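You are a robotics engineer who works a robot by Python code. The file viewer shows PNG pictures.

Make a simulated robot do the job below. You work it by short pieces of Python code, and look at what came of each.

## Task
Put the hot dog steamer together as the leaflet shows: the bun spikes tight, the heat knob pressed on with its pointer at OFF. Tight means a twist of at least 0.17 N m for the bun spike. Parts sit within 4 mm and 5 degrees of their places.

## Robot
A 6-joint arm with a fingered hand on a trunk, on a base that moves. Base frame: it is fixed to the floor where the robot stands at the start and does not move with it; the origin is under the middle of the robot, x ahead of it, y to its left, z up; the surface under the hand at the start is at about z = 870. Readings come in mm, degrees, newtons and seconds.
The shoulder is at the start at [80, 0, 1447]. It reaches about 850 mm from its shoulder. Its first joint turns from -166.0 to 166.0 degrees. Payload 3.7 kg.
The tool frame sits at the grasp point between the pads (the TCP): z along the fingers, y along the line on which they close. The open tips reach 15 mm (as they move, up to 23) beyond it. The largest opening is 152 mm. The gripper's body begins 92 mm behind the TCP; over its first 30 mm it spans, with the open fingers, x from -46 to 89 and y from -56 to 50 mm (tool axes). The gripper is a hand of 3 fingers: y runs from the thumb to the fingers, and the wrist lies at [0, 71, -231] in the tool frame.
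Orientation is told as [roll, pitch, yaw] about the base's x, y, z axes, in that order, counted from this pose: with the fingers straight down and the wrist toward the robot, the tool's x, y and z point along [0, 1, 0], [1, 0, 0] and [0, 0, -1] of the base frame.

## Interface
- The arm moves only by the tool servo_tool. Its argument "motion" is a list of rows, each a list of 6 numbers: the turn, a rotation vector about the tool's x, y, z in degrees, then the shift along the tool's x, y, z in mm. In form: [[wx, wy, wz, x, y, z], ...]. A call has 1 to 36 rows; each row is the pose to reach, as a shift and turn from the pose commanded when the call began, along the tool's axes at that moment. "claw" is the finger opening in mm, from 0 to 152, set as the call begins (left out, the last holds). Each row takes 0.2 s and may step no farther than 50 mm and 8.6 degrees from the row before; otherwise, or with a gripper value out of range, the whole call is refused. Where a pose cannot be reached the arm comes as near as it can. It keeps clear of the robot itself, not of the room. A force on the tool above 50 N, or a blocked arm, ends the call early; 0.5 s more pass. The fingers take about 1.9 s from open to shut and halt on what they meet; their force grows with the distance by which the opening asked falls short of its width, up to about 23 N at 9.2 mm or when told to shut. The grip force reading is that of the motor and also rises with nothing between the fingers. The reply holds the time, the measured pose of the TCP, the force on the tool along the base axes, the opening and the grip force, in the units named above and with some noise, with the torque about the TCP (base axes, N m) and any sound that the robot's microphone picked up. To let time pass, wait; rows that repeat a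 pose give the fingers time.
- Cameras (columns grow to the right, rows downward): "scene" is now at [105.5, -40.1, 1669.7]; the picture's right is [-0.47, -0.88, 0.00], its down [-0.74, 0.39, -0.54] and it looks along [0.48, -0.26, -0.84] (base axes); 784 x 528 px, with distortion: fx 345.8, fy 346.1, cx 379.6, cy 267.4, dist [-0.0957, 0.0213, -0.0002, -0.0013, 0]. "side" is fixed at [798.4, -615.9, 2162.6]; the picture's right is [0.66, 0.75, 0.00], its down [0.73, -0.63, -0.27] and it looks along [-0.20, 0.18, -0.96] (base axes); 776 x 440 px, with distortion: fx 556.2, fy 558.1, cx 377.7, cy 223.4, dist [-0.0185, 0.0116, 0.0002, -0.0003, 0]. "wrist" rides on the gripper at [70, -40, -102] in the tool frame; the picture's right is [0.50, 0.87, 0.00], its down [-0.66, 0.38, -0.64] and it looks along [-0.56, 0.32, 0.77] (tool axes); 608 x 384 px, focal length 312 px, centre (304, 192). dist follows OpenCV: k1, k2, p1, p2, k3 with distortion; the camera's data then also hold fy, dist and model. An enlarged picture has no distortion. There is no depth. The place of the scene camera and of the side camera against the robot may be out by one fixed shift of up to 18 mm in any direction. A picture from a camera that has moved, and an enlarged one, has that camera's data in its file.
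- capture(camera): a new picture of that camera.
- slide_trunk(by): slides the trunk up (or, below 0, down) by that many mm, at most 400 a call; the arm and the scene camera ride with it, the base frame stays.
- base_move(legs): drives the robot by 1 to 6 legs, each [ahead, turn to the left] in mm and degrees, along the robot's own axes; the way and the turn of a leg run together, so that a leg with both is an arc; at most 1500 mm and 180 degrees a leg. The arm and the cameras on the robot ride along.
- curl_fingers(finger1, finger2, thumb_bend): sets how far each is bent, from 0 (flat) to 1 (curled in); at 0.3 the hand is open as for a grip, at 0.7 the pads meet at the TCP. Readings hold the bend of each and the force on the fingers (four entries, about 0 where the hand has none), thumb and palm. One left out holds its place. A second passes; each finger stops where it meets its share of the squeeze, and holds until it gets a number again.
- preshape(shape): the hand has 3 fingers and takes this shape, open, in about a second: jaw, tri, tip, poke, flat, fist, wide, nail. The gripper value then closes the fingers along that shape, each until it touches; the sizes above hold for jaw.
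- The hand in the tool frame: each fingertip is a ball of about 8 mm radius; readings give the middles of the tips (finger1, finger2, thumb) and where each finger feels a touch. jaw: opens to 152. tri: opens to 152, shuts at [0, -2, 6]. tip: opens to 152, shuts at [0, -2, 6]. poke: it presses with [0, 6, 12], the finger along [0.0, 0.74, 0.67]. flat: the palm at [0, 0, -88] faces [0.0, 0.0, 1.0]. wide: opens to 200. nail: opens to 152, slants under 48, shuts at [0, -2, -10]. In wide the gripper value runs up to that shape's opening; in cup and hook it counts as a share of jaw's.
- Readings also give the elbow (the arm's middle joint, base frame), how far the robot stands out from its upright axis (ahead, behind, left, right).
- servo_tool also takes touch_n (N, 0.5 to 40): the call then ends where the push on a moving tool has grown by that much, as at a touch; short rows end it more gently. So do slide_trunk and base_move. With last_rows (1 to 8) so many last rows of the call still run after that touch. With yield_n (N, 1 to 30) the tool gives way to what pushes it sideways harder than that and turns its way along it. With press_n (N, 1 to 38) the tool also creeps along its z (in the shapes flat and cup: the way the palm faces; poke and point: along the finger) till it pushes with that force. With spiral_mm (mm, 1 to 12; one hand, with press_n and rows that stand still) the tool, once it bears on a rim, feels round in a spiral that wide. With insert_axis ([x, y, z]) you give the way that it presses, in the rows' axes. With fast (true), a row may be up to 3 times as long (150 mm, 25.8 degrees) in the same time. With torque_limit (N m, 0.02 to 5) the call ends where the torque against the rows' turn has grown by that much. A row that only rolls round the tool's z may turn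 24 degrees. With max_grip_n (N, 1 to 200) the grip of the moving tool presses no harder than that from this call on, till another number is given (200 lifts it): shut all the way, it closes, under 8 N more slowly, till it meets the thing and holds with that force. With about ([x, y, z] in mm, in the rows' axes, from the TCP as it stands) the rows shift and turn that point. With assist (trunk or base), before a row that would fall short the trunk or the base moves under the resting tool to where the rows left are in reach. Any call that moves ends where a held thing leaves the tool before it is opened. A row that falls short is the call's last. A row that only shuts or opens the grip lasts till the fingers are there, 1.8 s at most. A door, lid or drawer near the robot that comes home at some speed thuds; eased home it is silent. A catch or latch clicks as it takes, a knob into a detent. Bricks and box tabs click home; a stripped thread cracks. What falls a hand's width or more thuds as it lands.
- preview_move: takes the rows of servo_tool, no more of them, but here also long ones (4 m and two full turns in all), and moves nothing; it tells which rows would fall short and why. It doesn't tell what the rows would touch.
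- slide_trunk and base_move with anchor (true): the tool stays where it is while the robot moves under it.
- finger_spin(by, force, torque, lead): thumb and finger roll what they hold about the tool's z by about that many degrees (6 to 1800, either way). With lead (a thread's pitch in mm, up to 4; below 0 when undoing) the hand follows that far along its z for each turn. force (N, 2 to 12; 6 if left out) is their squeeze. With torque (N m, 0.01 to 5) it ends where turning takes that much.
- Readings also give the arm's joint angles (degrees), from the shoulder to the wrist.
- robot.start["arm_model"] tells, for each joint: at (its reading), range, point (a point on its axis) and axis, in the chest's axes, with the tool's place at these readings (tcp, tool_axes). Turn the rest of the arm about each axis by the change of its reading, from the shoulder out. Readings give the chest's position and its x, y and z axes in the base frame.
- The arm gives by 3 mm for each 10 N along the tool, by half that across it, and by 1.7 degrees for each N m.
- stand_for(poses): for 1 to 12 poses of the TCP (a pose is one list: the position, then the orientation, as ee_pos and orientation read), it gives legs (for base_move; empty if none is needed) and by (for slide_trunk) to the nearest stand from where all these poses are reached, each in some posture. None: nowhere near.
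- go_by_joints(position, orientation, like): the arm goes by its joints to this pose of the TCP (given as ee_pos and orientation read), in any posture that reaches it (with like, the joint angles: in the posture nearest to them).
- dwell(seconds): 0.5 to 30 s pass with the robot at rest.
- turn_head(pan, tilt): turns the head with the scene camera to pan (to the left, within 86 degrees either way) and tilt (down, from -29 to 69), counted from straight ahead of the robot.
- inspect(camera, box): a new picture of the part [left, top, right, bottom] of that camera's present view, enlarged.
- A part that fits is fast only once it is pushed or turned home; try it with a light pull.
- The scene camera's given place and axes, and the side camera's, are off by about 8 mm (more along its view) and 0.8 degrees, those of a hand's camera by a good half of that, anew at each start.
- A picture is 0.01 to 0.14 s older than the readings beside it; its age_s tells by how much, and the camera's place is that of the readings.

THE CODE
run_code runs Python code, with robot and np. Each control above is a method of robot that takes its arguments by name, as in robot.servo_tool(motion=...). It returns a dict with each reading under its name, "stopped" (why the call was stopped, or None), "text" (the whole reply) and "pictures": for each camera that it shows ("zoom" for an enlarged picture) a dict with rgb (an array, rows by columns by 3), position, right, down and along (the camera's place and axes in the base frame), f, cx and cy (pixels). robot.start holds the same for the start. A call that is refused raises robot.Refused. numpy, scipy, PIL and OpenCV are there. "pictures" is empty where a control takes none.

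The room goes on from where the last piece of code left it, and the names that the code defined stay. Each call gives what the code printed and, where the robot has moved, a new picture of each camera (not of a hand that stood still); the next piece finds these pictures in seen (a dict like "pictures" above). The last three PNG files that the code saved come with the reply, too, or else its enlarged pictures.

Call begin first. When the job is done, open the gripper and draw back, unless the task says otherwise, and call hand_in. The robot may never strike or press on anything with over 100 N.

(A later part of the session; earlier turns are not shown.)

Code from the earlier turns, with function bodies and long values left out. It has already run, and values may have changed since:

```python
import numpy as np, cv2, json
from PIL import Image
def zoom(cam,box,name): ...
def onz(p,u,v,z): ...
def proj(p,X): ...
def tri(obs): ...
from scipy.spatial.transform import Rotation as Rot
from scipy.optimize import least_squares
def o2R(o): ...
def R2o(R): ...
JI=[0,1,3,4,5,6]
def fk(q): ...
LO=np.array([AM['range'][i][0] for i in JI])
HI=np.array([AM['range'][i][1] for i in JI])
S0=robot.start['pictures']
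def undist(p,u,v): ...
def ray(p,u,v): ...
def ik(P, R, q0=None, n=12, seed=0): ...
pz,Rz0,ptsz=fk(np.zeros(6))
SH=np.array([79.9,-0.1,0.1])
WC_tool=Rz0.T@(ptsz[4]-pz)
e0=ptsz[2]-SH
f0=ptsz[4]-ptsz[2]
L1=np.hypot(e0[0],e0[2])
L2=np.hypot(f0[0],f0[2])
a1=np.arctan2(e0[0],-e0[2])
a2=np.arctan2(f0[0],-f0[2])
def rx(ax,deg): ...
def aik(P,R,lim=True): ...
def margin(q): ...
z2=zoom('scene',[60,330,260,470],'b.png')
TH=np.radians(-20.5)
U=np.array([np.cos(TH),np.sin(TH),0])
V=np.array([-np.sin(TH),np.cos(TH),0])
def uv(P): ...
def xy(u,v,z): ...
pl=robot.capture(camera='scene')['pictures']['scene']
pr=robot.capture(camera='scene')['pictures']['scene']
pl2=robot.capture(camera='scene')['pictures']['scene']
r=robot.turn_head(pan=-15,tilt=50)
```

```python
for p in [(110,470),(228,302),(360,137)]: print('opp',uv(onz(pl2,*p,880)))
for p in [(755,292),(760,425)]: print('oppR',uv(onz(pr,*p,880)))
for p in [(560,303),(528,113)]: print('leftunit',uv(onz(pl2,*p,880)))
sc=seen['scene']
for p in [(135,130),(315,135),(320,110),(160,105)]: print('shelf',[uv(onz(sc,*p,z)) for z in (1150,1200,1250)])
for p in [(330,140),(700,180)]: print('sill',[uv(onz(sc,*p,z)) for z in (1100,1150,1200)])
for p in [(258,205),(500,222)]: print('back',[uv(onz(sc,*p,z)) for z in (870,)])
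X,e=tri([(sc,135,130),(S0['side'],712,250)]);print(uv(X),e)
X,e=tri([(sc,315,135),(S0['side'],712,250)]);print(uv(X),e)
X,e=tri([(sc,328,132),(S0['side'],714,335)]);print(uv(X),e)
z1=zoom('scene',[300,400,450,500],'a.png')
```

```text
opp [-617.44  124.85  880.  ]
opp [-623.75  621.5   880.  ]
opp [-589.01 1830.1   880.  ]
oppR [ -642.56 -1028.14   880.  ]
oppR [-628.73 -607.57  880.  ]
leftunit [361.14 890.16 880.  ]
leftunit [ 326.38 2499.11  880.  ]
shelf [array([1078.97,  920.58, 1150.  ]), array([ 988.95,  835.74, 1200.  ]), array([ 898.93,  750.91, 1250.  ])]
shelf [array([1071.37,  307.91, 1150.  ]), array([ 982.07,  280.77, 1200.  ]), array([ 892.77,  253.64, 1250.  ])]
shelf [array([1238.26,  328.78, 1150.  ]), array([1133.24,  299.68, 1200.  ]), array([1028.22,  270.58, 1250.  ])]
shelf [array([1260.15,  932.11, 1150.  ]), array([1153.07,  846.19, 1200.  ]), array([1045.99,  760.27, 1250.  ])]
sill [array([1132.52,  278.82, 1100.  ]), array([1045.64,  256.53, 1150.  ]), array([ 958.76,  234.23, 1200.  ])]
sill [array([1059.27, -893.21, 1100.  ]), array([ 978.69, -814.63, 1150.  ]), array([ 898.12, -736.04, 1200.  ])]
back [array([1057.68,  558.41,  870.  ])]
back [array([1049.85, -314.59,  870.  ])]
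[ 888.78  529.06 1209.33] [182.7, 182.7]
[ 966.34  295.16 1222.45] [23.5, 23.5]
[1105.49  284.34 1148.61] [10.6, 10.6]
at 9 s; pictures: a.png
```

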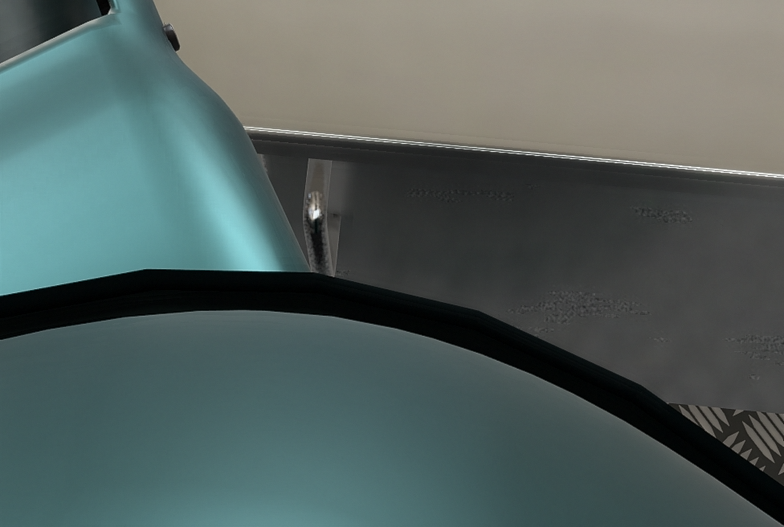

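```python
LAST={'r':r}
def keep(r):
    LAST['r']=r; return r
def pose():
    r=LAST['r']; return np.array(r['ee_pos'],float),o2R(r['orientation'])
def chest():
    r=LAST['r']; return np.array(r['chest position'],float),np.array(r['chest axes'],float).T
def qnow():
    return np.array([LAST['r']['joint angles'][i] for i in JI])
def st(r=None,full=False):
    r=r or LAST['r']
    P=np.array(r['ee_pos'])
    print('t',r['t'],'stop',r['stopped'],'| P',r['ee_pos'],'uv',uv(P)[:2].round(1),'o',r['orientation'],'F',r['wrist_force'],'T',r['wrist_torque'],'gap',r['finger_gap'],'gf',r['grasp_force'],'ff',r['finger forces'])
    known=set(robot.start.keys())
    ex={k:v for k,v in r.items() if k not in known}
    if ex: print('   extra',ex)
    if full: print(r['text'])
def row_for(P,R,P0,R0_):
    return list(np.degrees(Rot.from_matrix(R0_.T@R).as_rotvec()))+list(R0_.T@(P-P0))
def interp(P0,Ra,P1,Rb,step=30,astep=6):
    rv=Rot.from_matrix(Ra.T@Rb).as_rotvec()
    n=int(max(1,np.ceil(np.linalg.norm(P1-P0)/step),np.ceil(np.degrees(np.linalg.norm(rv))/astep)))
    return [(P0+(P1-P0)*k/n,Ra@Rot.from_rotvec(rv*k/n).as_matrix()) for k in range(1,n+1)]
def ikw(P,R,q=None,C=None):
    c,A=C or chest(); q=qnow() if q is None else q
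    s=aik(A.T@(P-c),A.T@R)
    if not s: return None
    return min(s,key=lambda x:np.abs(x-q).sum())
def fkw(q):
    c,A=chest();p,R,pts=fk(q);return c+A@p,A@R
def check(poses):
    q=qnow()
    for i,(P,R) in enumerate(poses):
        n=ikw(P,R,q)
        if n is None: return 'unreachable at %d/%d'%(i,len(poses))
        if np.abs(n-q).max()>45: return 'jump at %d: %s -> %s'%(i,q,n)
        q=n
    return None
def run(poses,chk=True,**kw):
    if chk:
        e=check(poses)
        if e: raise Exception(e)
    P0,Ra=pose()
    rows=[row_for(P,R,P0,Ra) for P,R in poses[:36]]
    r=keep(robot.servo_tool(motion=[[float(x) for x in w] for w in rows],**kw))
    if len(poses)>36 and not r['stopped']: return run(poses[36:],chk=False,**kw)
    return r
def move(P=None,R=None,step=30,astep=6,**kw):
    P0,Ra=pose()
    P=P0 if P is None else np.array(P,float); R=Ra if R is None else R
    if np.ndim(R)==1: R=o2R(R)
    return run(interp(P0,Ra,P,R,step,astep),**kw)
def jpath(q1,q0=None,step=30,astep=6):
    q0=qnow() if q0 is None else q0
    for n in range(2,200):
        ps=[fkw(q0+(q1-q0)*k/n) for k in range(n+1)]
        if all(np.linalg.norm(a[0]-b[0])<=step and np.degrees(Rot.from_matrix(a[1].T@b[1]).magnitude())<=astep for a,b in zip(ps,ps[1:])): return ps[1:]
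HP=np.array([[73,42,14],[-73,42,14],[0,-84,14],[0,0,15],[89,-56,-92],[89,50,-92],[-46,50,-92],[-46,-56,-92]],float)
def sweep(ps):
    for P,R in ps[::max(1,len(ps)//10)]+[ps[-1]]:
        W=np.array([uv(P+R@h) for h in HP]); print(uv(P).round(),R2o(R).round(),'min',W.min(0).round(),'max',W.max(0).round())
print(fkw(qnow()),pose())
q1=np.array([-11.7,50,70,8,-110,12.6]); sweep(jpath(q1))
print()
q2=np.array([-5,45,80,-20,-95,-148]); sweep(jpath(q2,q1))
```

```text
(array([526.  , 106.51, 922.46]), array([[ 0.,  1., -0.],
       [ 1., -0., -0.],
       [-0., -0., -1.]])) (array([525.8, 106.8, 923. ]), array([[ 0.,  1.,  0.],
       [ 1.,  0.,  0.],
       [ 0.,  0., -1.]]))
[476. 297. 935.] [ 1. -4. -0.] min [387. 231. 915.] max [ 542.  394. 1032.]
[496. 310. 950.] [ 2. -9. -0.] min [401. 240. 924.] max [ 563.  402. 1051.]
[516. 321. 967.] [  3. -13.  -1.] min [415. 249. 934.] max [ 582.  410. 1072.]
[534. 333. 985.] [  4. -17.  -1.] min [428. 257. 946.] max [ 601.  417. 1093.]
[ 551.  343. 1005.] [  5. -22.  -1.] min [440. 265. 961.] max [ 618.  427. 1115.]
[ 567.  353. 1026.] [  6. -26.  -2.] min [452. 273. 976.] max [ 634.  436. 1138.]
[ 581.  362. 1049.] [  7. -31.  -2.] min [462. 280. 994.] max [ 649.  445. 1162.]
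[ 595.  371. 1073.] [  8. -35.  -3.] min [ 472.  286. 1013.] max [ 662.  452. 1187.]
[ 606.  378. 1098.] [ 10. -39.  -4.] min [ 480.  292. 1034.] max [ 673.  459. 1211.]
[ 616.  384. 1124.] [ 11. -43.  -5.] min [ 488.  298. 1056.] max [ 683.  464. 1237.]
[ 625.  389. 1151.] [ 13. -48.  -7.] min [ 494.  302. 1080.] max [ 690.  468. 1262.]
[ 625.  389. 1151.] [ 13. -48.  -7.] min [ 494.  302. 1080.] max [ 690.  468. 1262.]

[ 626.  393. 1154.] [ 11. -50.   0.] min [ 491.  300. 1081.] max [ 696.  472. 1261.]
[ 626.  399. 1158.] [  5. -53.  15.] min [ 487.  295. 1083.] max [ 702.  478. 1258.]
[ 623.  403. 1161.] [ -4. -54.  32.] min [ 486.  291. 1085.] max [ 701.  478. 1257.]
[ 618.  404. 1161.] [-12. -53.  50.] min [ 487.  289. 1086.] max [ 696.  473. 1261.]
[ 611.  402. 1159.] [-20. -50.  66.] min [ 491.  287. 1086.] max [ 686.  462. 1263.]
[ 604.  396. 1155.] [-25. -45.  80.] min [ 486.  286. 1087.] max [ 672.  445. 1263.]
[ 596.  387. 1149.] [-27. -40.  91.] min [ 479.  277. 1086.] max [ 655.  431. 1261.]
[ 589.  373. 1143.] [-27. -33. 101.] min [ 475.  250. 1086.] max [ 642.  431. 1256.]
[ 583.  356. 1135.] [-26. -27. 110.] min [ 476.  224. 1086.] max [ 647.  424. 1249.]
[ 578.  335. 1128.] [-23. -21. 119.] min [ 479.  200. 1086.] max [ 650.  412. 1242.]
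[ 576.  311. 1122.] [-18. -15. 127.] min [ 487.  178. 1087.] max [ 652.  393. 1233.]
[ 575.  283. 1117.] [-12. -10. 135.] min [ 497.  158. 1089.] max [ 652.  368. 1224.]
[ 577.  254. 1115.] [ -6.  -6. 143.] min [ 510.  142. 1092.] max [ 656.  337. 1216.]
[ 579.  239. 1116.] [ -2.  -5. 147.] min [ 517.  135. 1095.] max [ 659.  320. 1213.]
at 9 s; pictures: none, as the robot has not moved
```

```python
st(keep(robot.slide_trunk(by=25)))
st(run(jpath(q1))); print(qnow())
st(run(jpath(q2))); print(qnow(),chest()[0])
```

```text
t 10.4 stop None | P [525.5, 107.5, 947.4] uv [454.6 284.7] o [0.0, 0.0, 0.0] F [0.5, 0.6, -0.2] T [0.02, 0.0, 0.0] gap 152.1 gf 0.0 ff [0.1, 0.1, 0.0, 0.0, 0.0, 0.0]
t 13.1 stop None | P [722.0, 145.0, 1178.3] uv [625.5 388.7] o [13.4, -47.3, -7.2] F [-0.3, 0.5, 0.3] T [0.02, 0.0, 0.02] gap 152.1 gf 0.0 ff [0.0, 0.0, 0.1, 0.0, 0.0, 0.0]
   extra {"joints allow a turn about the tool's z of": [160.0, -190.0]}
[ -11.6   50.3   69.8    8.2 -110.3   12.8]
t 18.6 stop None | P [623.2, 19.2, 1140.1] uv [577.  236.2] o [-2.0, -4.6, 147.0] F [-0.7, -0.9, -0.9] T [-0.01, -0.04, 0.0] gap 152.1 gf 0.1 ff [0.1, 0.0, 0.0, 0.0, 0.0, 0.0]
   extra {"joints allow a turn about the tool's z of": [60.0, -20.0]}
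[  -4.7   44.4   81.   -19.5  -94.9 -148.6] [  -1.    -0.3 1472.6]
at 19 s; pictures: scene, wrist, side
```

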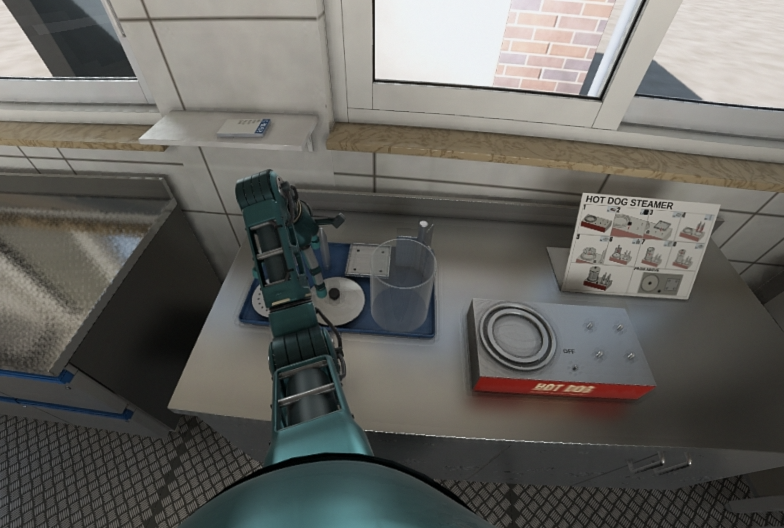

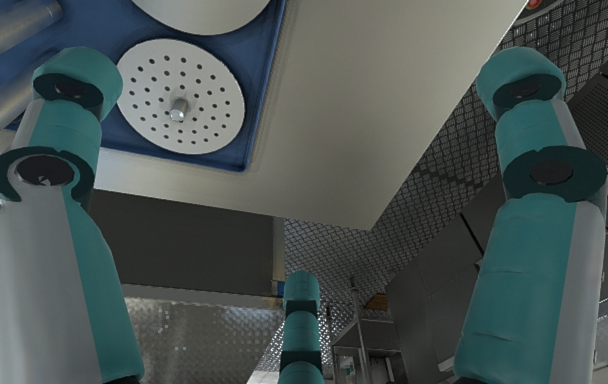

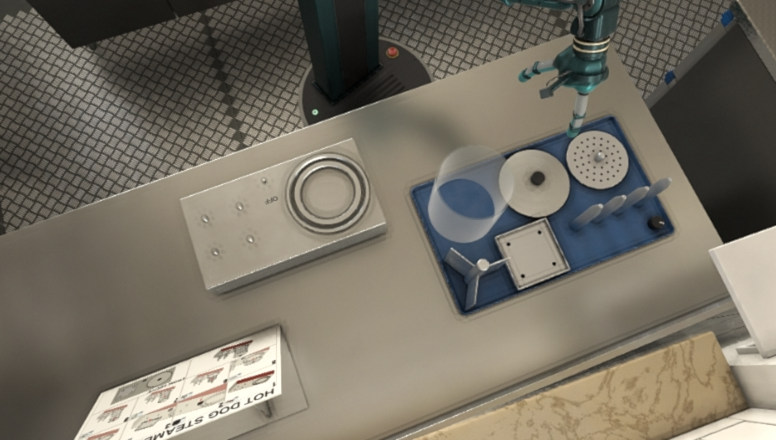

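```python
CAMP=np.array([70,-40,-102.])
w=seen['wrist'];P,R=pose()
print(R.T@(w['position']-P),R.T@w['right'],R.T@w['down'],R.T@w['along'],w['f'],w['cx'],w['cy'])
CAMR=np.array([R.T@w['right'],R.T@w['down'],R.T@w['along']]).T
def wcam(P,R):
    return dict(position=P+R@CAMP,right=R@CAMR[:,0],down=R@CAMR[:,1],along=R@CAMR[:,2],f=312.,cx=304.,cy=192.)
def wzoom(X,half,name=None):
    P,R=pose();c=wcam(P,R);p=proj(c,X);d=(np.array(X)-c['position'])@c['along'];h=half*312/d
    box=[max(0,p[0]-h*608/384),max(0,p[1]-h),min(608,p[0]+h*608/384),min(384,p[1]+h)]
    r=robot.inspect(camera='wrist',box=[int(round(b)) for b in box]);z=r['pictures']['zoom'];z['P']=P;z['R']=R
    if name: Image.fromarray(z['rgb']).save(name)
    return z
PL=onz(w,181,96,880);print(PL,uv(PL))
z=wzoom(PL,75,'a.png');print(z['rgb'].shape,z['f'],z['cx'],z['cy'])
cands=[]
for (roll,pitch,yaw,dist,off) in [(0,0,150,260,(0,-60)),(0,0,115,260,(0,-40)),(0,-15,90,260,(0,0)),(15,-10,140,260,(30,0)),(-15,-20,140,240,(-30,-40)),(0,-25,160,240,(0,-80)),(0,-20,60,260,(0,-40)),(0,-30,30,260,(0,-40))]:
    Rr=Rot.from_euler('xy',[roll,pitch],degrees=True).as_matrix()@o2R([0,0,yaw])
    d=Rr@CAMR@np.array([off[0]/312,off[1]/312,1]);d/=np.linalg.norm(d)
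    Pc=PL-d*dist-Rr@CAMP
    W=np.array([uv(Pc+Rr@h) for h in HP])
    q=ikw(Pc,Rr)
    print(roll,pitch,yaw,uv(Pc).round(),None if q is None else q.round(),W.min(0).round(),W.max(0).round())
```

```text
[  68.91  -41.15 -102.99] [ 0.5   0.87 -0.  ] [-0.66  0.38 -0.64] [-0.56  0.32  0.77] 311.8 304.0 192.0
[762.79 102.45 880.  ] [678.61 363.1  880.  ]
(384, 608, 3) 957.4 687.8 485.3
0 0 150 [ 695.  320. 1005.] None [631. 223. 990.] [ 778.  399. 1097.]
0 0 115 [664. 305. 997.] None [566. 202. 982.] [ 737.  386. 1089.]
0 -15 90 [603. 288. 955.] None [483. 197. 922.] [ 658.  353. 1055.]
15 -10 140 [716. 259. 951.] None [635. 133. 916.] [ 796.  342. 1054.]
-15 -20 140 [624. 325. 970.] None [512. 234. 938.] [ 700.  405. 1079.]
0 -25 160 [645. 326. 986.] [ -12.   37.   48.  -47.  -33. -116.] [561. 224. 946.] [ 728.  402. 1098.]
0 -20 60 [589. 329. 969.] None [468. 248. 942.] [ 667.  385. 1078.]
0 -30 30 [571. 354. 955.] None [436. 267. 907.] [ 652.  436. 1068.]
at 19 s; pictures: a.png
```

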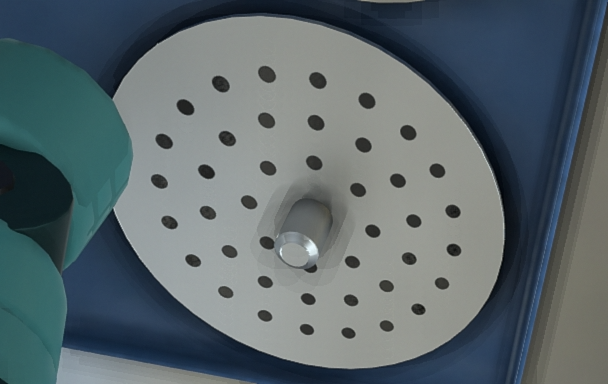

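```python
def base():
    x,y,h=LAST['r']['robot x, y, heading'];c,A=chest()
    return np.array([(x+c[0])/2,(y+c[1])/2,0]),np.degrees(np.arctan2(A[1,0],A[0,0]))
def wrap(a): return (a+180)%360-180
def bst():
    b,h=base();print('base uv',uv(b)[:2].round(1),'head rel',round(h+20.5,1),'chest z',chest()[0][2],'q',qnow())
def legs_to(u,v,hrel,back=False):
    b,h=base();d=xy(u,v,0)-b;L=np.linalg.norm(d);a=np.degrees(np.arctan2(d[1],d[0]))
    if back: a+=180;L=-L
    return [[0.,float(wrap(a-h))],[float(L),0.],[0.,float(wrap(hrel-20.5-a))]]
for i in range(3):
    keep(robot.dwell(seconds=0.5));w=robot.capture(camera='wrist');P,R=pose();print(P,w.get('ee_pos'),R.T@(w['pictures']['wrist']['position']-P))
L=legs_to(50,330,0);print(L)
st(keep(robot.base_move(legs=L)));bst()
```

```text
[ 623.5   19.7 1140.4] None [  69.12  -40.42 -102.75]
[ 623.5   19.8 1140.4] None [  69.66  -39.85 -102.22]
[ 623.5   19.8 1140.4] None [  69.66  -39.85 -102.22]
[[0.0, 60.831543350211234], [335.3694797213312, 0.0], [0.0, -81.33154335021122]]
t 28.7 stop None | P [763.7, 108.5, 1140.8] uv [677.3 369.1] o [-2.1, -4.6, 127.4] F [0.0, 0.9, -0.1] T [-0.03, 0.0, 0.01] gap 152.1 gf 0.3 ff [0.0, 0.0, 0.0, 0.0, 0.0, 0.0]
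base uv [ 52.  338.9] head rel 1.0 chest z 1471.9 q [  -4.8   44.4   81.   -19.5  -95.  -148.4]
at 29 s; pictures: scene, wrist, side
```

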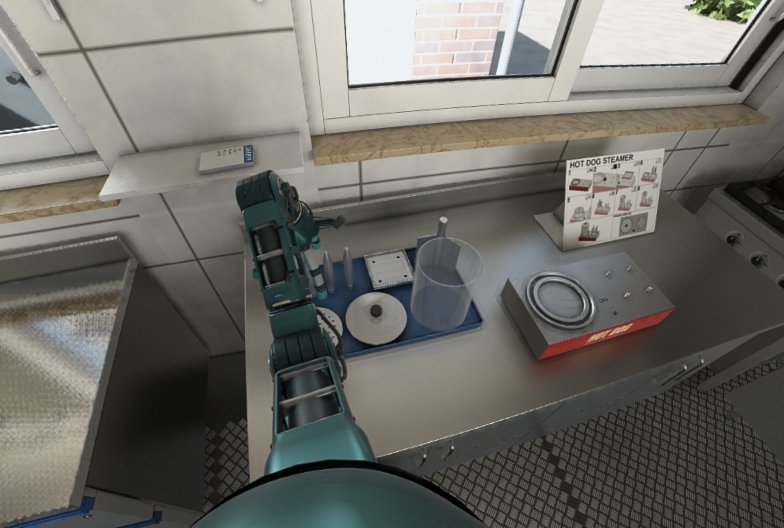

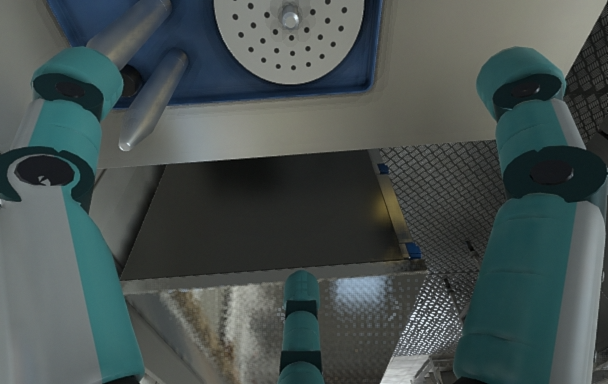

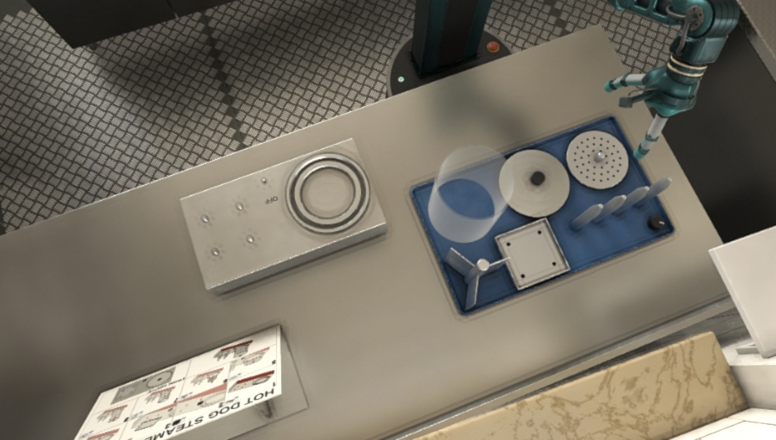

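```python
def Ruv(roll,pitch,yaw):
    # roll about U, pitch about V (negative = fingers lean outward), yaw relative to the counter
    return Rot.from_rotvec(U*np.radians(roll)).as_matrix()@Rot.from_rotvec(V*np.radians(pitch)).as_matrix()@o2R([0,0,yaw-20.5])
cands=[]
for (roll,pitch,yaw,dist,off) in [(0,0,150,300,(0,-70)),(0,-10,150,260,(30,-60)),(0,0,115,280,(0,-40)),(0,-15,90,290,(0,-40)),(15,-15,140,290,(60,-60)),(-15,-20,140,260,(-30,-40)),(0,-25,160,260,(0,-80)),(0,-20,60,290,(0,-60)),(0,-30,30,290,(0,-60)),(0,-35,0,290,(0,-60)),(-15,-10,110,250,(-30,-60))]:
    Rr=Ruv(roll,pitch,yaw)
    d=Rr@CAMR@np.array([off[0]/312,off[1]/312,1]);d/=np.linalg.norm(d)
    Pc=PL-d*dist-Rr@CAMP
    W=np.array([uv(Pc+Rr@h) for h in HP])
    q=ikw(Pc,Rr)
    print(roll,pitch,yaw,uv(Pc).round(),None if q is None else q.round(),W.min(0).round(),W.max(0).round())
    if q is not None: cands.append((Pc,Rr,q))
```

```text
0 0 150 [ 679.  306. 1044.] [   1.   36.   75.  -20.  -76. -151.] [ 592.  201. 1029.] [ 752.  390. 1136.]
0 -10 150 [ 682.  318. 1007.] [  -1.   27.   79.  -23.  -62. -144.] [579. 213. 980.] [ 756.  402. 1110.]
0 0 115 [ 639.  305. 1014.] [  -3.   33.   73.  -37.  -89. -117.] [537. 216. 999.] [ 704.  374. 1106.]
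0 -15 90 [ 579.  324. 1000.] [  -7.   17.   95.  -43. -101.  -89.] [469. 240. 968.] [ 653.  374. 1101.]
15 -15 140 [ 683.  259. 1011.] [  13.   27.   80.   -7.  -61. -141.] [567. 136. 970.] [ 749.  342. 1114.]
-15 -20 140 [607. 336. 988.] [ -14.   10.   93.  -53.  -63. -120.] [486. 256. 957.] [ 672.  423. 1096.]
0 -25 160 [ 628.  332. 1003.] [  -2.    7.  100.  -21.  -47. -148.] [519. 229. 963.] [ 706.  415. 1115.]
0 -20 60 [ 570.  362. 1002.] None [440. 290. 974.] [ 654.  450. 1110.]
0 -30 30 [557. 393. 985.] None [431. 325. 936.] [ 627.  495. 1097.]
0 -35 0 [566. 415. 986.] None [468. 342. 927.] [ 609.  504. 1090.]
-15 -10 110 [616. 375. 987.] [-20.  26.  72. -57. -91. -94.] [501. 296. 956.] [ 672.  460. 1094.]
at 29 s; pictures: none, as the robot has not moved
```

```python
CAL=[]
def settle(): return keep(robot.dwell(seconds=0.5))
order=[0,1,4,6,5,7,3,2]
for i in order:
    Pc,Rr,q=cands[i]
    ps=jpath(q)
    W=np.array([uv(P+R@h) for P,R in ps for h in HP])
    assert W[:,2].min()>945 and W[W[:,2]<1075][:,0].max()<765,(W.min(0),W.max(0))
    r=run(ps); assert not r['stopped']
    settle()
    z=wzoom(PL,80);z['full']=robot.capture(camera='wrist')['pictures']['wrist'];CAL.append(z)
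st()
ims=[np.array(Image.fromarray(c['rgb']).resize((456,288))) for c in CAL]
Image.fromarray(np.vstack([np.hstack(ims[:3]),np.hstack(ims[3:6]),np.hstack(ims[6:]+[ims[0]*0])])).save('a.png')
```

```text
t 43.3 stop None | P [704.5, 64.3, 1011.1] uv [637.4 306.9] o [-0.1, 0.1, 94.4] F [-0.3, -0.4, -0.2] T [0.04, 0.01, -0.02] gap 152.1 gf 0.1 ff [0.1, 0.0, 0.1, 0.1, 0.0, 0.0]
   extra {'mean force': [0.22, 0.17, 0.09]}
at 43 s; pictures: scene, wrist, side, a.png
```

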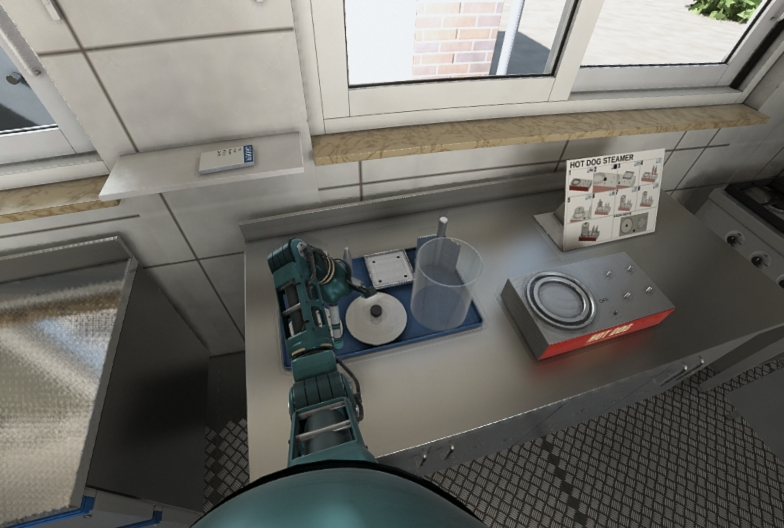

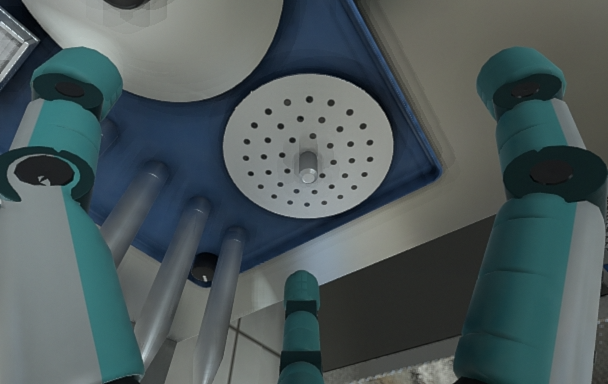

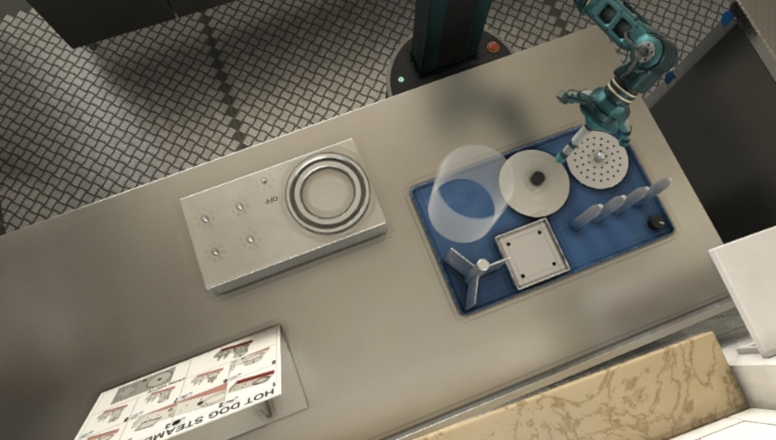

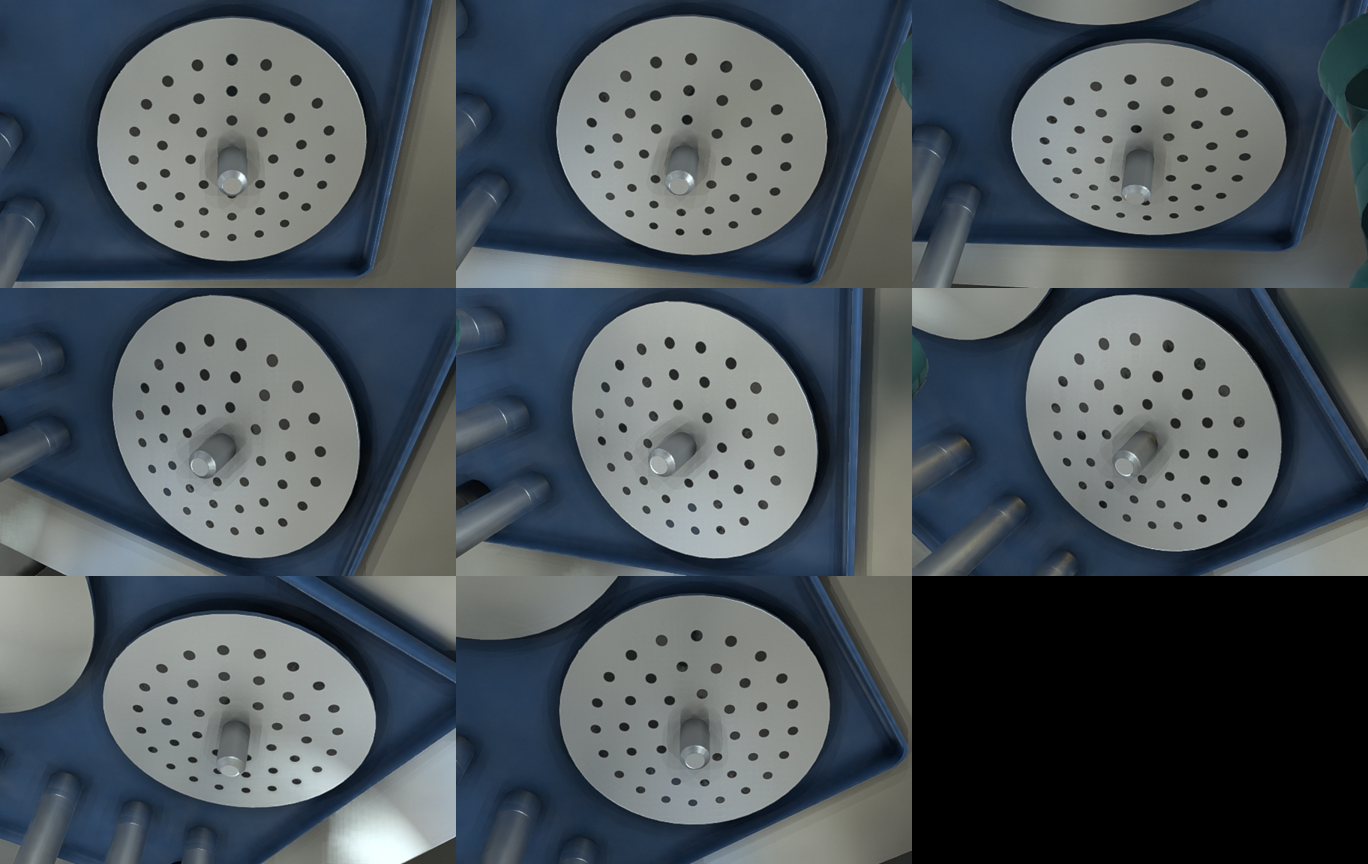

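```python
def holes(z):
    g=cv2.cvtColor(z['rgb'],cv2.COLOR_RGB2GRAY).astype(np.float32)
    bg=cv2.morphologyEx(g,cv2.MORPH_CLOSE,cv2.getStructuringElement(cv2.MORPH_ELLIPSE,(25,25)))
    m=((g<0.68*bg)&(bg>95)).astype(np.uint8)
    n,l,s,c=cv2.connectedComponentsWithStats(m)
    out=[]
    for i in range(1,n):
        a=s[i,4];w_,h_=s[i,2],s[i,3]
        if 25<a<260 and a>0.62*w_*h_ and max(w_,h_)<2*min(w_,h_): out.append(c[i]+0.5)
    return np.array(out)
H=[holes(z) for z in CAL]
Wp=[]
for z,h in zip(CAL,H):
    X=np.array([onz(z,*p,880) for p in h]);Wp.append(X)
    rr=np.linalg.norm(X[:,:2]-np.median(X[:,:2],0),axis=1)
    print(len(h),X.mean(0),rr.max())
from scipy.spatial import cKDTree
ref=Wp[0]
obs=[]
for k,X in enumerate(Wp):
    best=None
    for dx in np.arange(-12,12.1,1):
        for dy in np.arange(-12,12.1,1):
            d,j=cKDTree(ref[:,:2]).query(X[:,:2]+[dx,dy]);sc_=np.minimum(d,4).mean()
            if best is None or sc_<best[0]: best=(sc_,dx,dy,d,j)
    print(k,best[:3],(best[3]<3.5).sum())
    for i in np.where(best[3]<3.5)[0]: obs.append((k,best[4][i],H[k][i]))
def camframe(z): return np.array(z['position']),np.array([z['right'],z['down'],z['along']]).T
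def resid(x):
    dt=x[:3];dR=Rot.from_rotvec(x[3:6]/300).as_matrix();zz=x[6];fs=1+x[7]/1000;pts=x[8:8+2*len(ref)].reshape(-1,2);nz=x[8+2*len(ref):].reshape(-1,3);o=[]
    for k,j,p in obs:
        z=CAL[k];c,A=camframe(z);c=c+A@dt+nz[k];A=A@dR
        d=A.T@(np.r_[pts[j],zz]-c);o+=[z['cx']+z['f']*fs*d[0]/d[2]-p[0],z['cy']+z['f']*fs*d[1]/d[2]-p[1]]
    return np.r_[np.array(o)/0.3,nz.ravel()/0.4,x[7]/3]
x0=np.r_[np.zeros(6),880,0,ref[:,:2].ravel(),np.zeros(3*len(CAL))]
o=least_squares(resid,x0,loss='soft_l1')
cov=np.linalg.pinv(o.jac.T@o.jac)
print('dt',o.x[:3],'dr deg',np.degrees(o.x[3:6]/300),'z',o.x[6],'fs',o.x[7],'sd',np.sqrt(np.diag(cov))[:8],'rms',np.sqrt((o.fun[:2*len(obs)]**2).mean())*0.3)
print(o.x[8+2*len(ref):].reshape(-1,3))
CALX=o.x.copy()
```

```text
41 [766.13 110.86 880.  ] 58.77945251282712
41 [766.89 113.13 880.  ] 59.43632655927925
41 [769.37 114.64 880.  ] 59.802528087458455
41 [767.98 112.65 880.  ] 59.817602914816625
41 [767.76 110.13 880.  ] 59.11737968047069
41 [770.32 107.08 880.  ] 59.621113603958946
42 [777.   104.56 880.  ] 251.04642470472007
41 [766.82 109.25 880.  ] 59.241781504399796
0 (np.float64(0.0), np.float64(0.0), np.float64(0.0)) 41
1 (np.float64(0.5267937963815456), np.float64(-1.0), np.float64(-2.0)) 41
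2 (np.float64(0.7766868662277555), np.float64(-3.0), np.float64(-4.0)) 41
3 (np.float64(0.8599522876156138), np.float64(-2.0), np.float64(-1.0)) 40
4 (np.float64(0.28448967943987874), np.float64(-2.0), np.float64(1.0)) 40
5 (np.float64(0.872481077045395), np.float64(-5.0), np.float64(5.0)) 40
6 (np.float64(1.0473143116144366), np.float64(-6.0), np.float64(4.0)) 40
7 (np.float64(0.3721984626050987), np.float64(-1.0), np.float64(2.0)) 40
dt [ 1.76 -2.09 -3.  ] dr deg [-0.02  0.04  0.06] z 885.5897938301863 fs 0.24492707784713197 sd [0.6  0.87 2.14 0.22 0.41 0.43 0.9  2.11] rms 0.15859855256274222
[[-0.07  0.68  0.99]
 [-0.01 -0.65 -0.15]
 [-0.29 -0.02  0.1 ]
 [ 0.18  0.1  -0.67]
 [ 0.2  -0.14  1.06]
 [-0.9   0.19 -0.31]
 [-0.05 -0.85 -0.35]
 [ 1.55  0.3   0.17]]
at 43 s; pictures: none, as the robot has not moved
```

```python
DT=CALX[:3].copy();DR=Rot.from_rotvec(CALX[3:6]/300).as_matrix()
def fix(z):
    if z.get('fixed'): return z
    c,A=camframe(z);z=dict(z);z['position']=c+A@DT;A=A@DR;z['right'],z['down'],z['along']=A.T;z['fixed']=True;return z
_wz=wzoom
def wz(X,half,name=None): return fix(_wz(X,half,name))
def wfull(name=None):
    z=fix(robot.capture(camera='wrist')['pictures']['wrist']);z['P'],z['R']=pose()
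    if name: Image.fromarray(z['rgb']).save(name)
    return z
def montage(zs,name,cols=2):
    ims=[z['rgb'] if isinstance(z,dict) else z for z in zs]
    while len(ims)%cols: ims.append(ims[0]*0)
    Image.fromarray(np.vstack([np.hstack(ims[i:i+cols]) for i in range(0,len(ims),cols)])).save(name)
print('plate centre',uv(np.r_[CALX[8:8+2*len(ref)].reshape(-1,2).mean(0),885.6]))
KN=xy(872,415,895)
za=wz(KN,30);fa=wfull()
st(move(xy(650,307,1110)))
st(move(xy(740,330,1120),Ruv(0,-10,130)));settle()
zb_=wz(KN,30);fb=wfull()
st(move(xy(770,250,1120),Ruv(0,-10,140)));settle()
zc=wz(KN,30);fc=wfull()
montage([fa,za,fb,zb_,fc,zc],'a.png')
```

```text
plate centre [676.47 367.37 885.6 ]
t 44.5 stop None | P [718.7, 61.6, 1113.0] uv [651.6 309.4] o [-0.1, 0.1, 94.4] F [-0.2, 0.0, 0.9] T [0.0, 0.01, 0.02] gap 152.1 gf 0.1 ff [0.1, 0.0, 0.0, 0.0, 0.0, 0.0]
   extra {"joints allow a turn about the tool's z of": [30.0, -50.0]}
t 46.5 stop None | P [806.5, 47.2, 1118.5] uv [738.9 326.7] o [-7.6, 6.4, 109.1] F [-0.3, -0.2, -0.1] T [0.0, -0.01, 0.01] gap 152.1 gf 0.0 ff [0.0, 0.1, 0.1, 0.0, 0.0, 0.0]
   extra {"joints allow a turn about the tool's z of": [60.0, -40.0]}
t 48.1 stop None | P [807.4, -35.6, 1120.1] uv [768.7 249.4] o [-6.6, 7.4, 119.1] F [-0.2, 1.4, -0.2] T [0.02, -0.01, 0.01] gap 152.1 gf 0.2 ff [0.1, 0.1, 0.0, 0.0, 0.0, 0.1]
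   extra {"joints allow a turn about the tool's z of": [50.0, -20.0]}
at 49 s; pictures: scene, wrist, side, a.png
```

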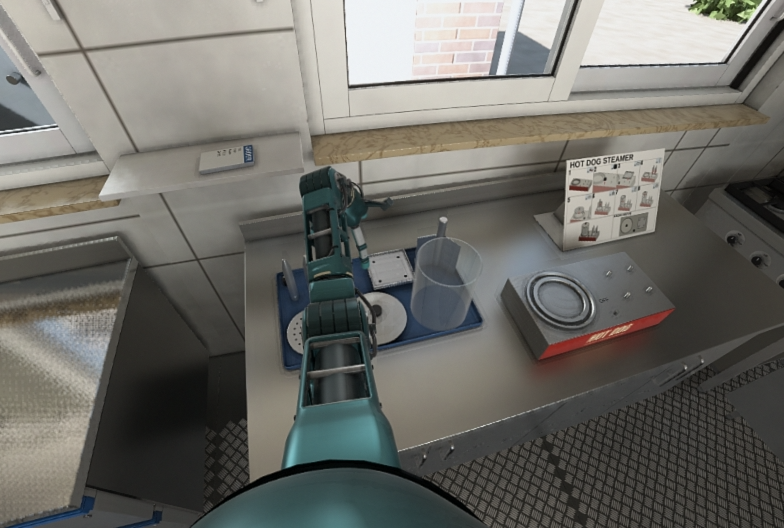

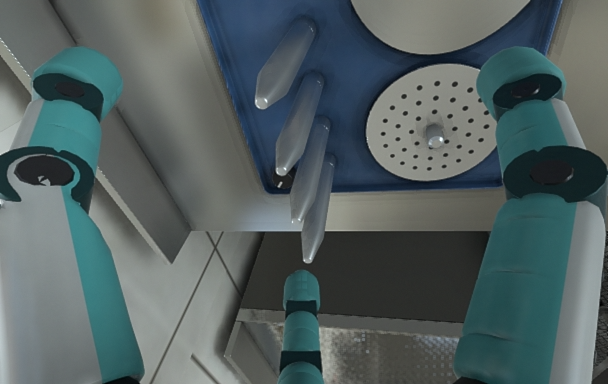

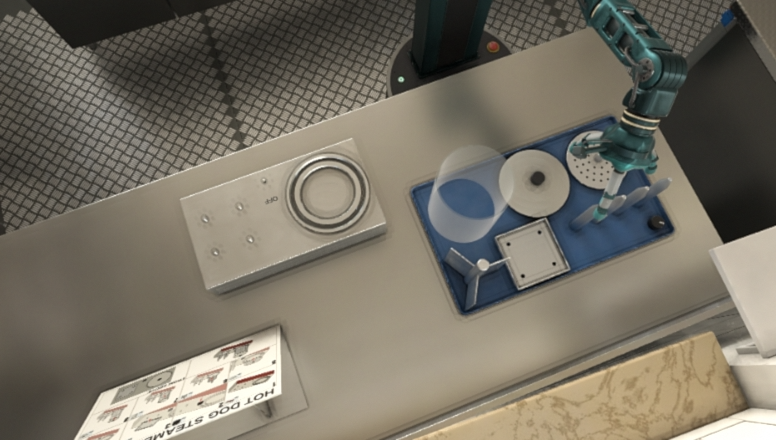

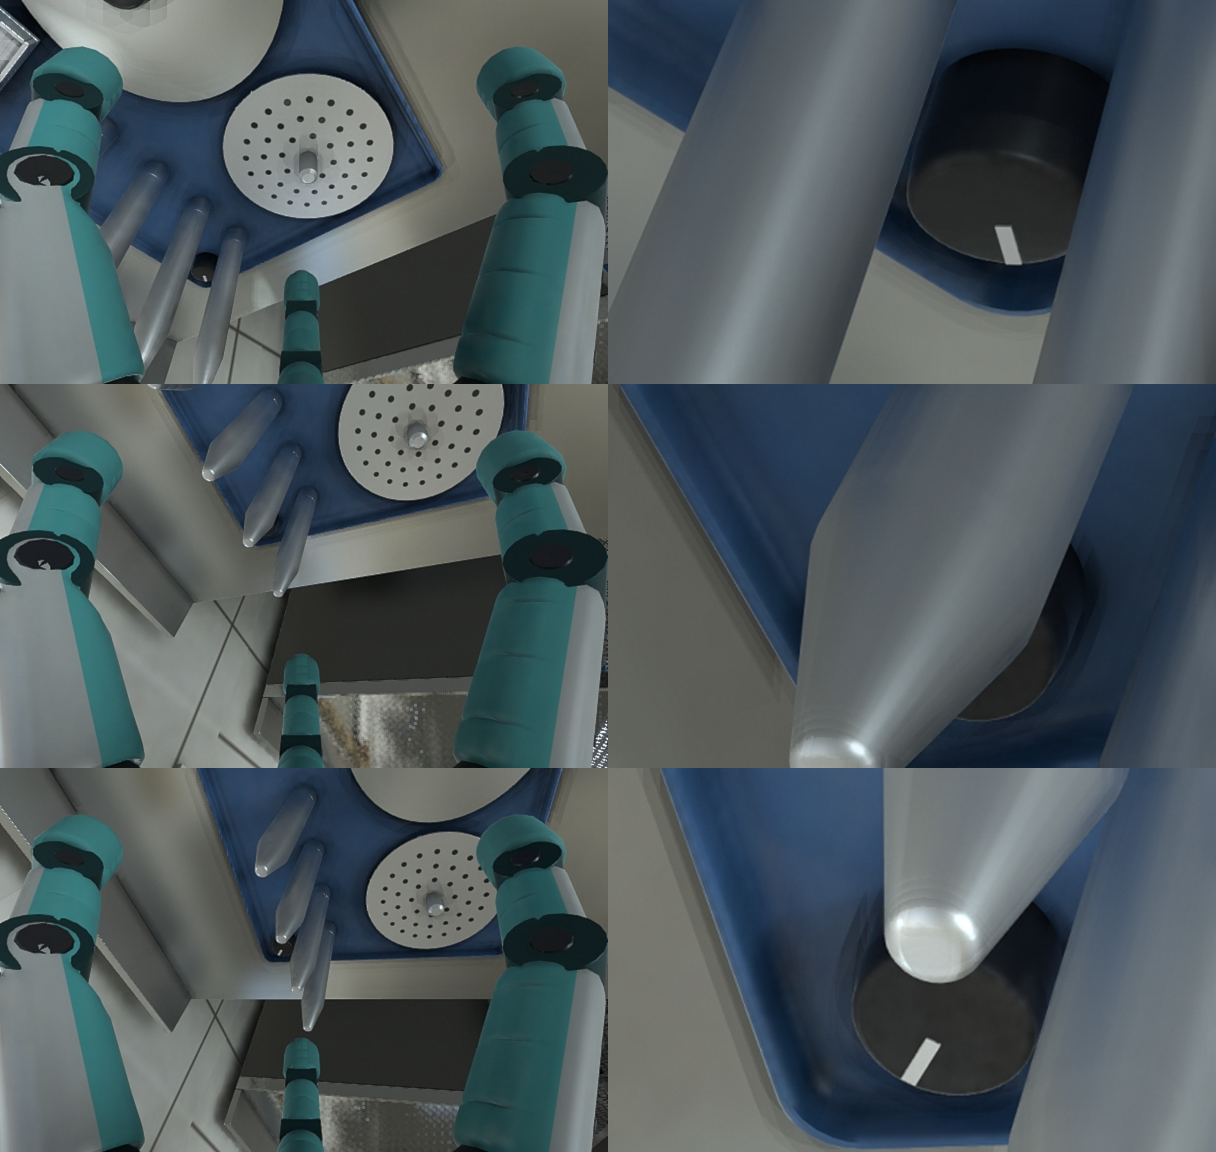

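```python
for a,b in [((308,259),(279,208)),((295,218),(249,157)),((281,170),(209,91))]:
    X,e=tri([(fc,*a),(fb,*b)]);print(uv(X),e)
X,e=tri([(za,1003-608,226),(zc,934-608,1040-768)]);print('pointer in',uv(X),e);X1=X
X,e=tri([(za,1013-608,264),(zc,909-608,1084-768)]);print('pointer out',uv(X),e)
print('pointer dir rel',np.degrees(np.arctan2(*(uv(X)-uv(X1))[1::-1])))
s1=wz(xy(808,330,990),110)
st(move(xy(660,200,1120),Ruv(0,0,115)));settle()
s2=wz(xy(808,330,990),130);fd=wfull()
montage([s1,s2],'a.png')
```

```text
[ 808.44  415.44 1035.37] [0.1, 0.1]
[ 811.8   361.39 1031.39] [0.0, 0.0]
[ 810.09  303.42 1036.73] [0.1, 0.1]
pointer in [872.99 431.63 892.63] [0.4, 0.4]
pointer out [879.18 440.03 893.13] [0.7, 0.7]
pointer dir rel 53.59649259196934
t 50.8 stop None | P [690.6, -42.5, 1118.5] uv [661.7 202. ] o [-0.1, 0.1, 94.7] F [-0.5, -0.9, 0.0] T [-0.01, 0.02, 0.01] gap 152.1 gf 0.0 ff [0.0, 0.0, 0.0, 0.0, 0.1, 0.1]
   extra {"joints allow a turn about the tool's z of": [50.0, -40.0]}
at 51 s; pictures: scene, wrist, side, a.png
```

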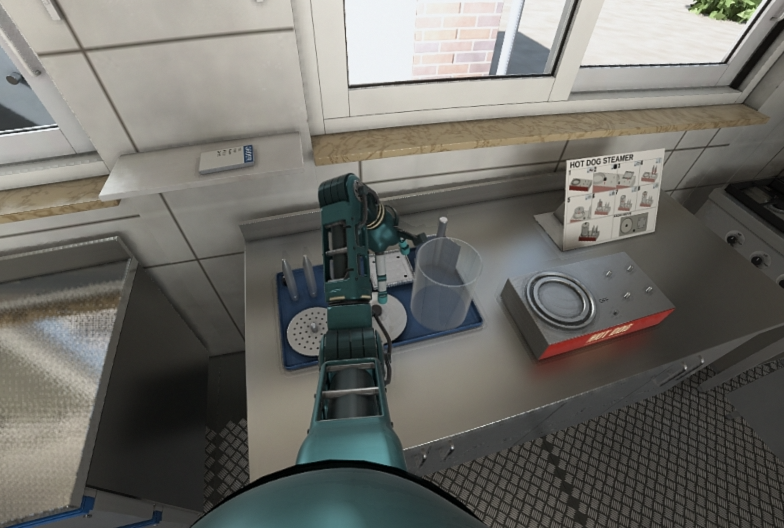

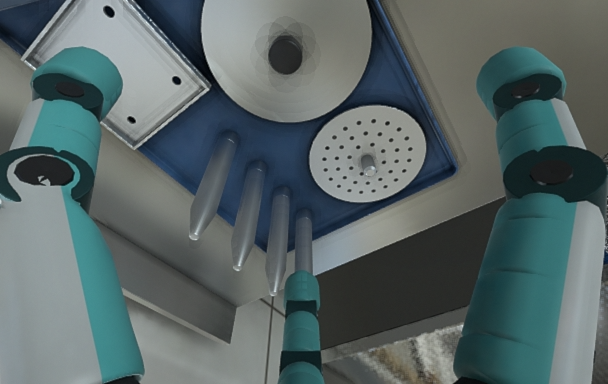

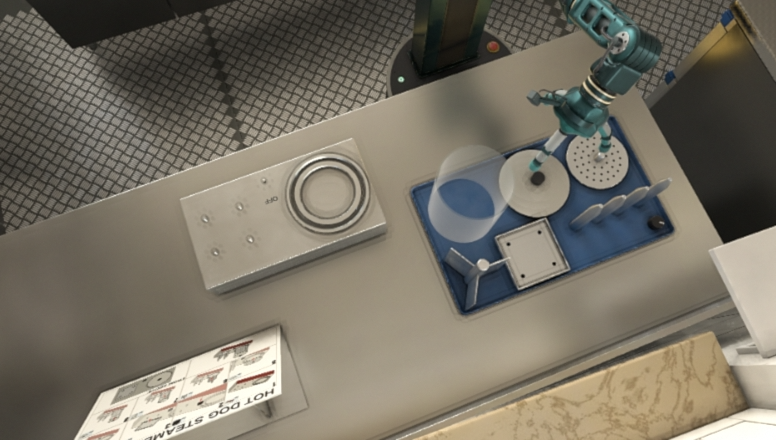

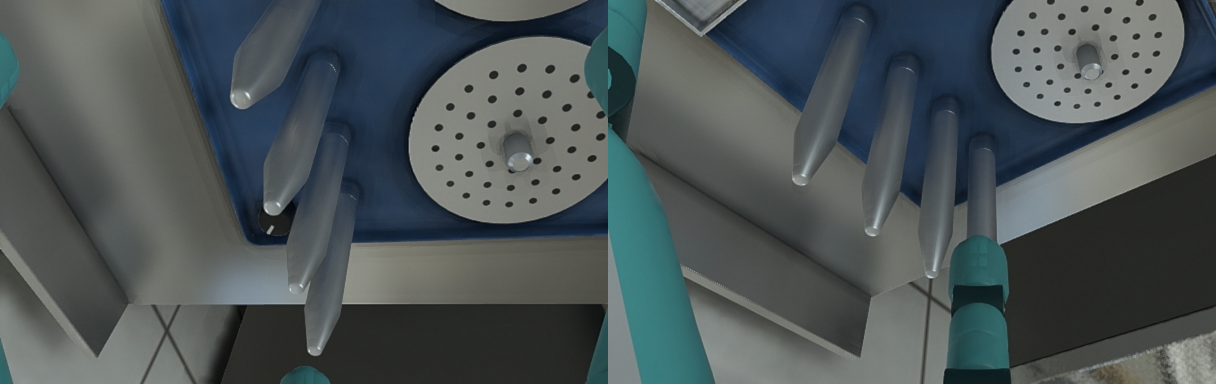

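```python
for a,b in [((241,101),(193,180)),((273,208),(264,232)),((297,287),(323,274))]:
    X,e=tri([(s1,*a),(s2,*b)]);print(uv(X),e)
print(uv(onz(s1,315,351,1034)))
def circ(C,r,n=48,ax=None):
    t=np.linspace(0,2*np.pi,n+1)
    if ax is None: a,b=np.array([1.,0,0]),np.array([0,1.,0])
    else:
        a=np.cross(ax,[0,1,0.]);a/=np.linalg.norm(a);b=np.cross(ax,a)
    return np.array(C)+r*(np.outer(np.cos(t),a)+np.outer(np.sin(t),b))
def overlay(z,curves,scale=1,col=(255,0,0)):
    im=np.ascontiguousarray(z['rgb'].copy())
    if scale!=1: im=cv2.resize(im,None,fx=scale,fy=scale,interpolation=cv2.INTER_CUBIC)
    for c in curves:
        p=np.array([proj(z,x) for x in c])*scale-0.5
        cv2.polylines(im,[np.round(p*16).astype(np.int32)],False,col,1,cv2.LINE_AA,4)
    return im
def fitcirc(obs,zfix=None,x0=None,rfix=None):
    # obs: list of (pic,[(u,v)...]); horizontal circle
    def res(x):
        zz=zfix if zfix is not None else x[3]; rr=rfix if rfix is not None else x[2]
        return np.array([np.linalg.norm(onz(z,*p,zz)[:2]-x[:2])-rr for z,ps in obs for p in ps])
    z0=zfix if zfix is not None else x0
    X=np.array([onz(z,*p,z0) for z,ps in obs for p in ps]);c=X.mean(0)
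    o=least_squares(res,[c[0],c[1],np.linalg.norm(X-c,axis=1).mean(),z0])
    return np.array([o.x[0],o.x[1],zfix if zfix is not None else o.x[3]]),(rfix or o.x[2]),np.abs(o.fun).max()
C,rk,e=fitcirc([(za,[(908-608,195),(940-608,246),(1010-608,264),(1060-608,256),(985-608,150),(935-608,160)]),(zc,[(854-608,1000-768),(880-608,1062-768),(958-608,1094-768),(1020-608,1072-768)])],zfix=892.8)
print('knob',uv(C),rk,e);KN=C
cur=[circ(KN,rk),circ(KN-[0,0,20],rk+1)]
sp=[]
for v in (250.5,305,360,415):
    sp+=[circ(xy(810,v,873),12.5),circ(xy(810,v,1000),12.5),circ(xy(810,v,1034),4)]
montage([overlay(za,cur),overlay(zc,cur),overlay(s1,sp),overlay(s2,sp)],'a.png')
```

```text
[ 809.54  248.18 1039.91] [0.1, 0.1]
[ 808.09  301.67 1041.26] [0.5, 0.5]
[ 807.03  355.25 1041.33] [0.8, 0.8]
[ 809.63  419.75 1034.  ]
knob [869.64 427.67 892.8 ] 15.427363757616368 0.8138741763866904
at 51 s; pictures: a.png
```

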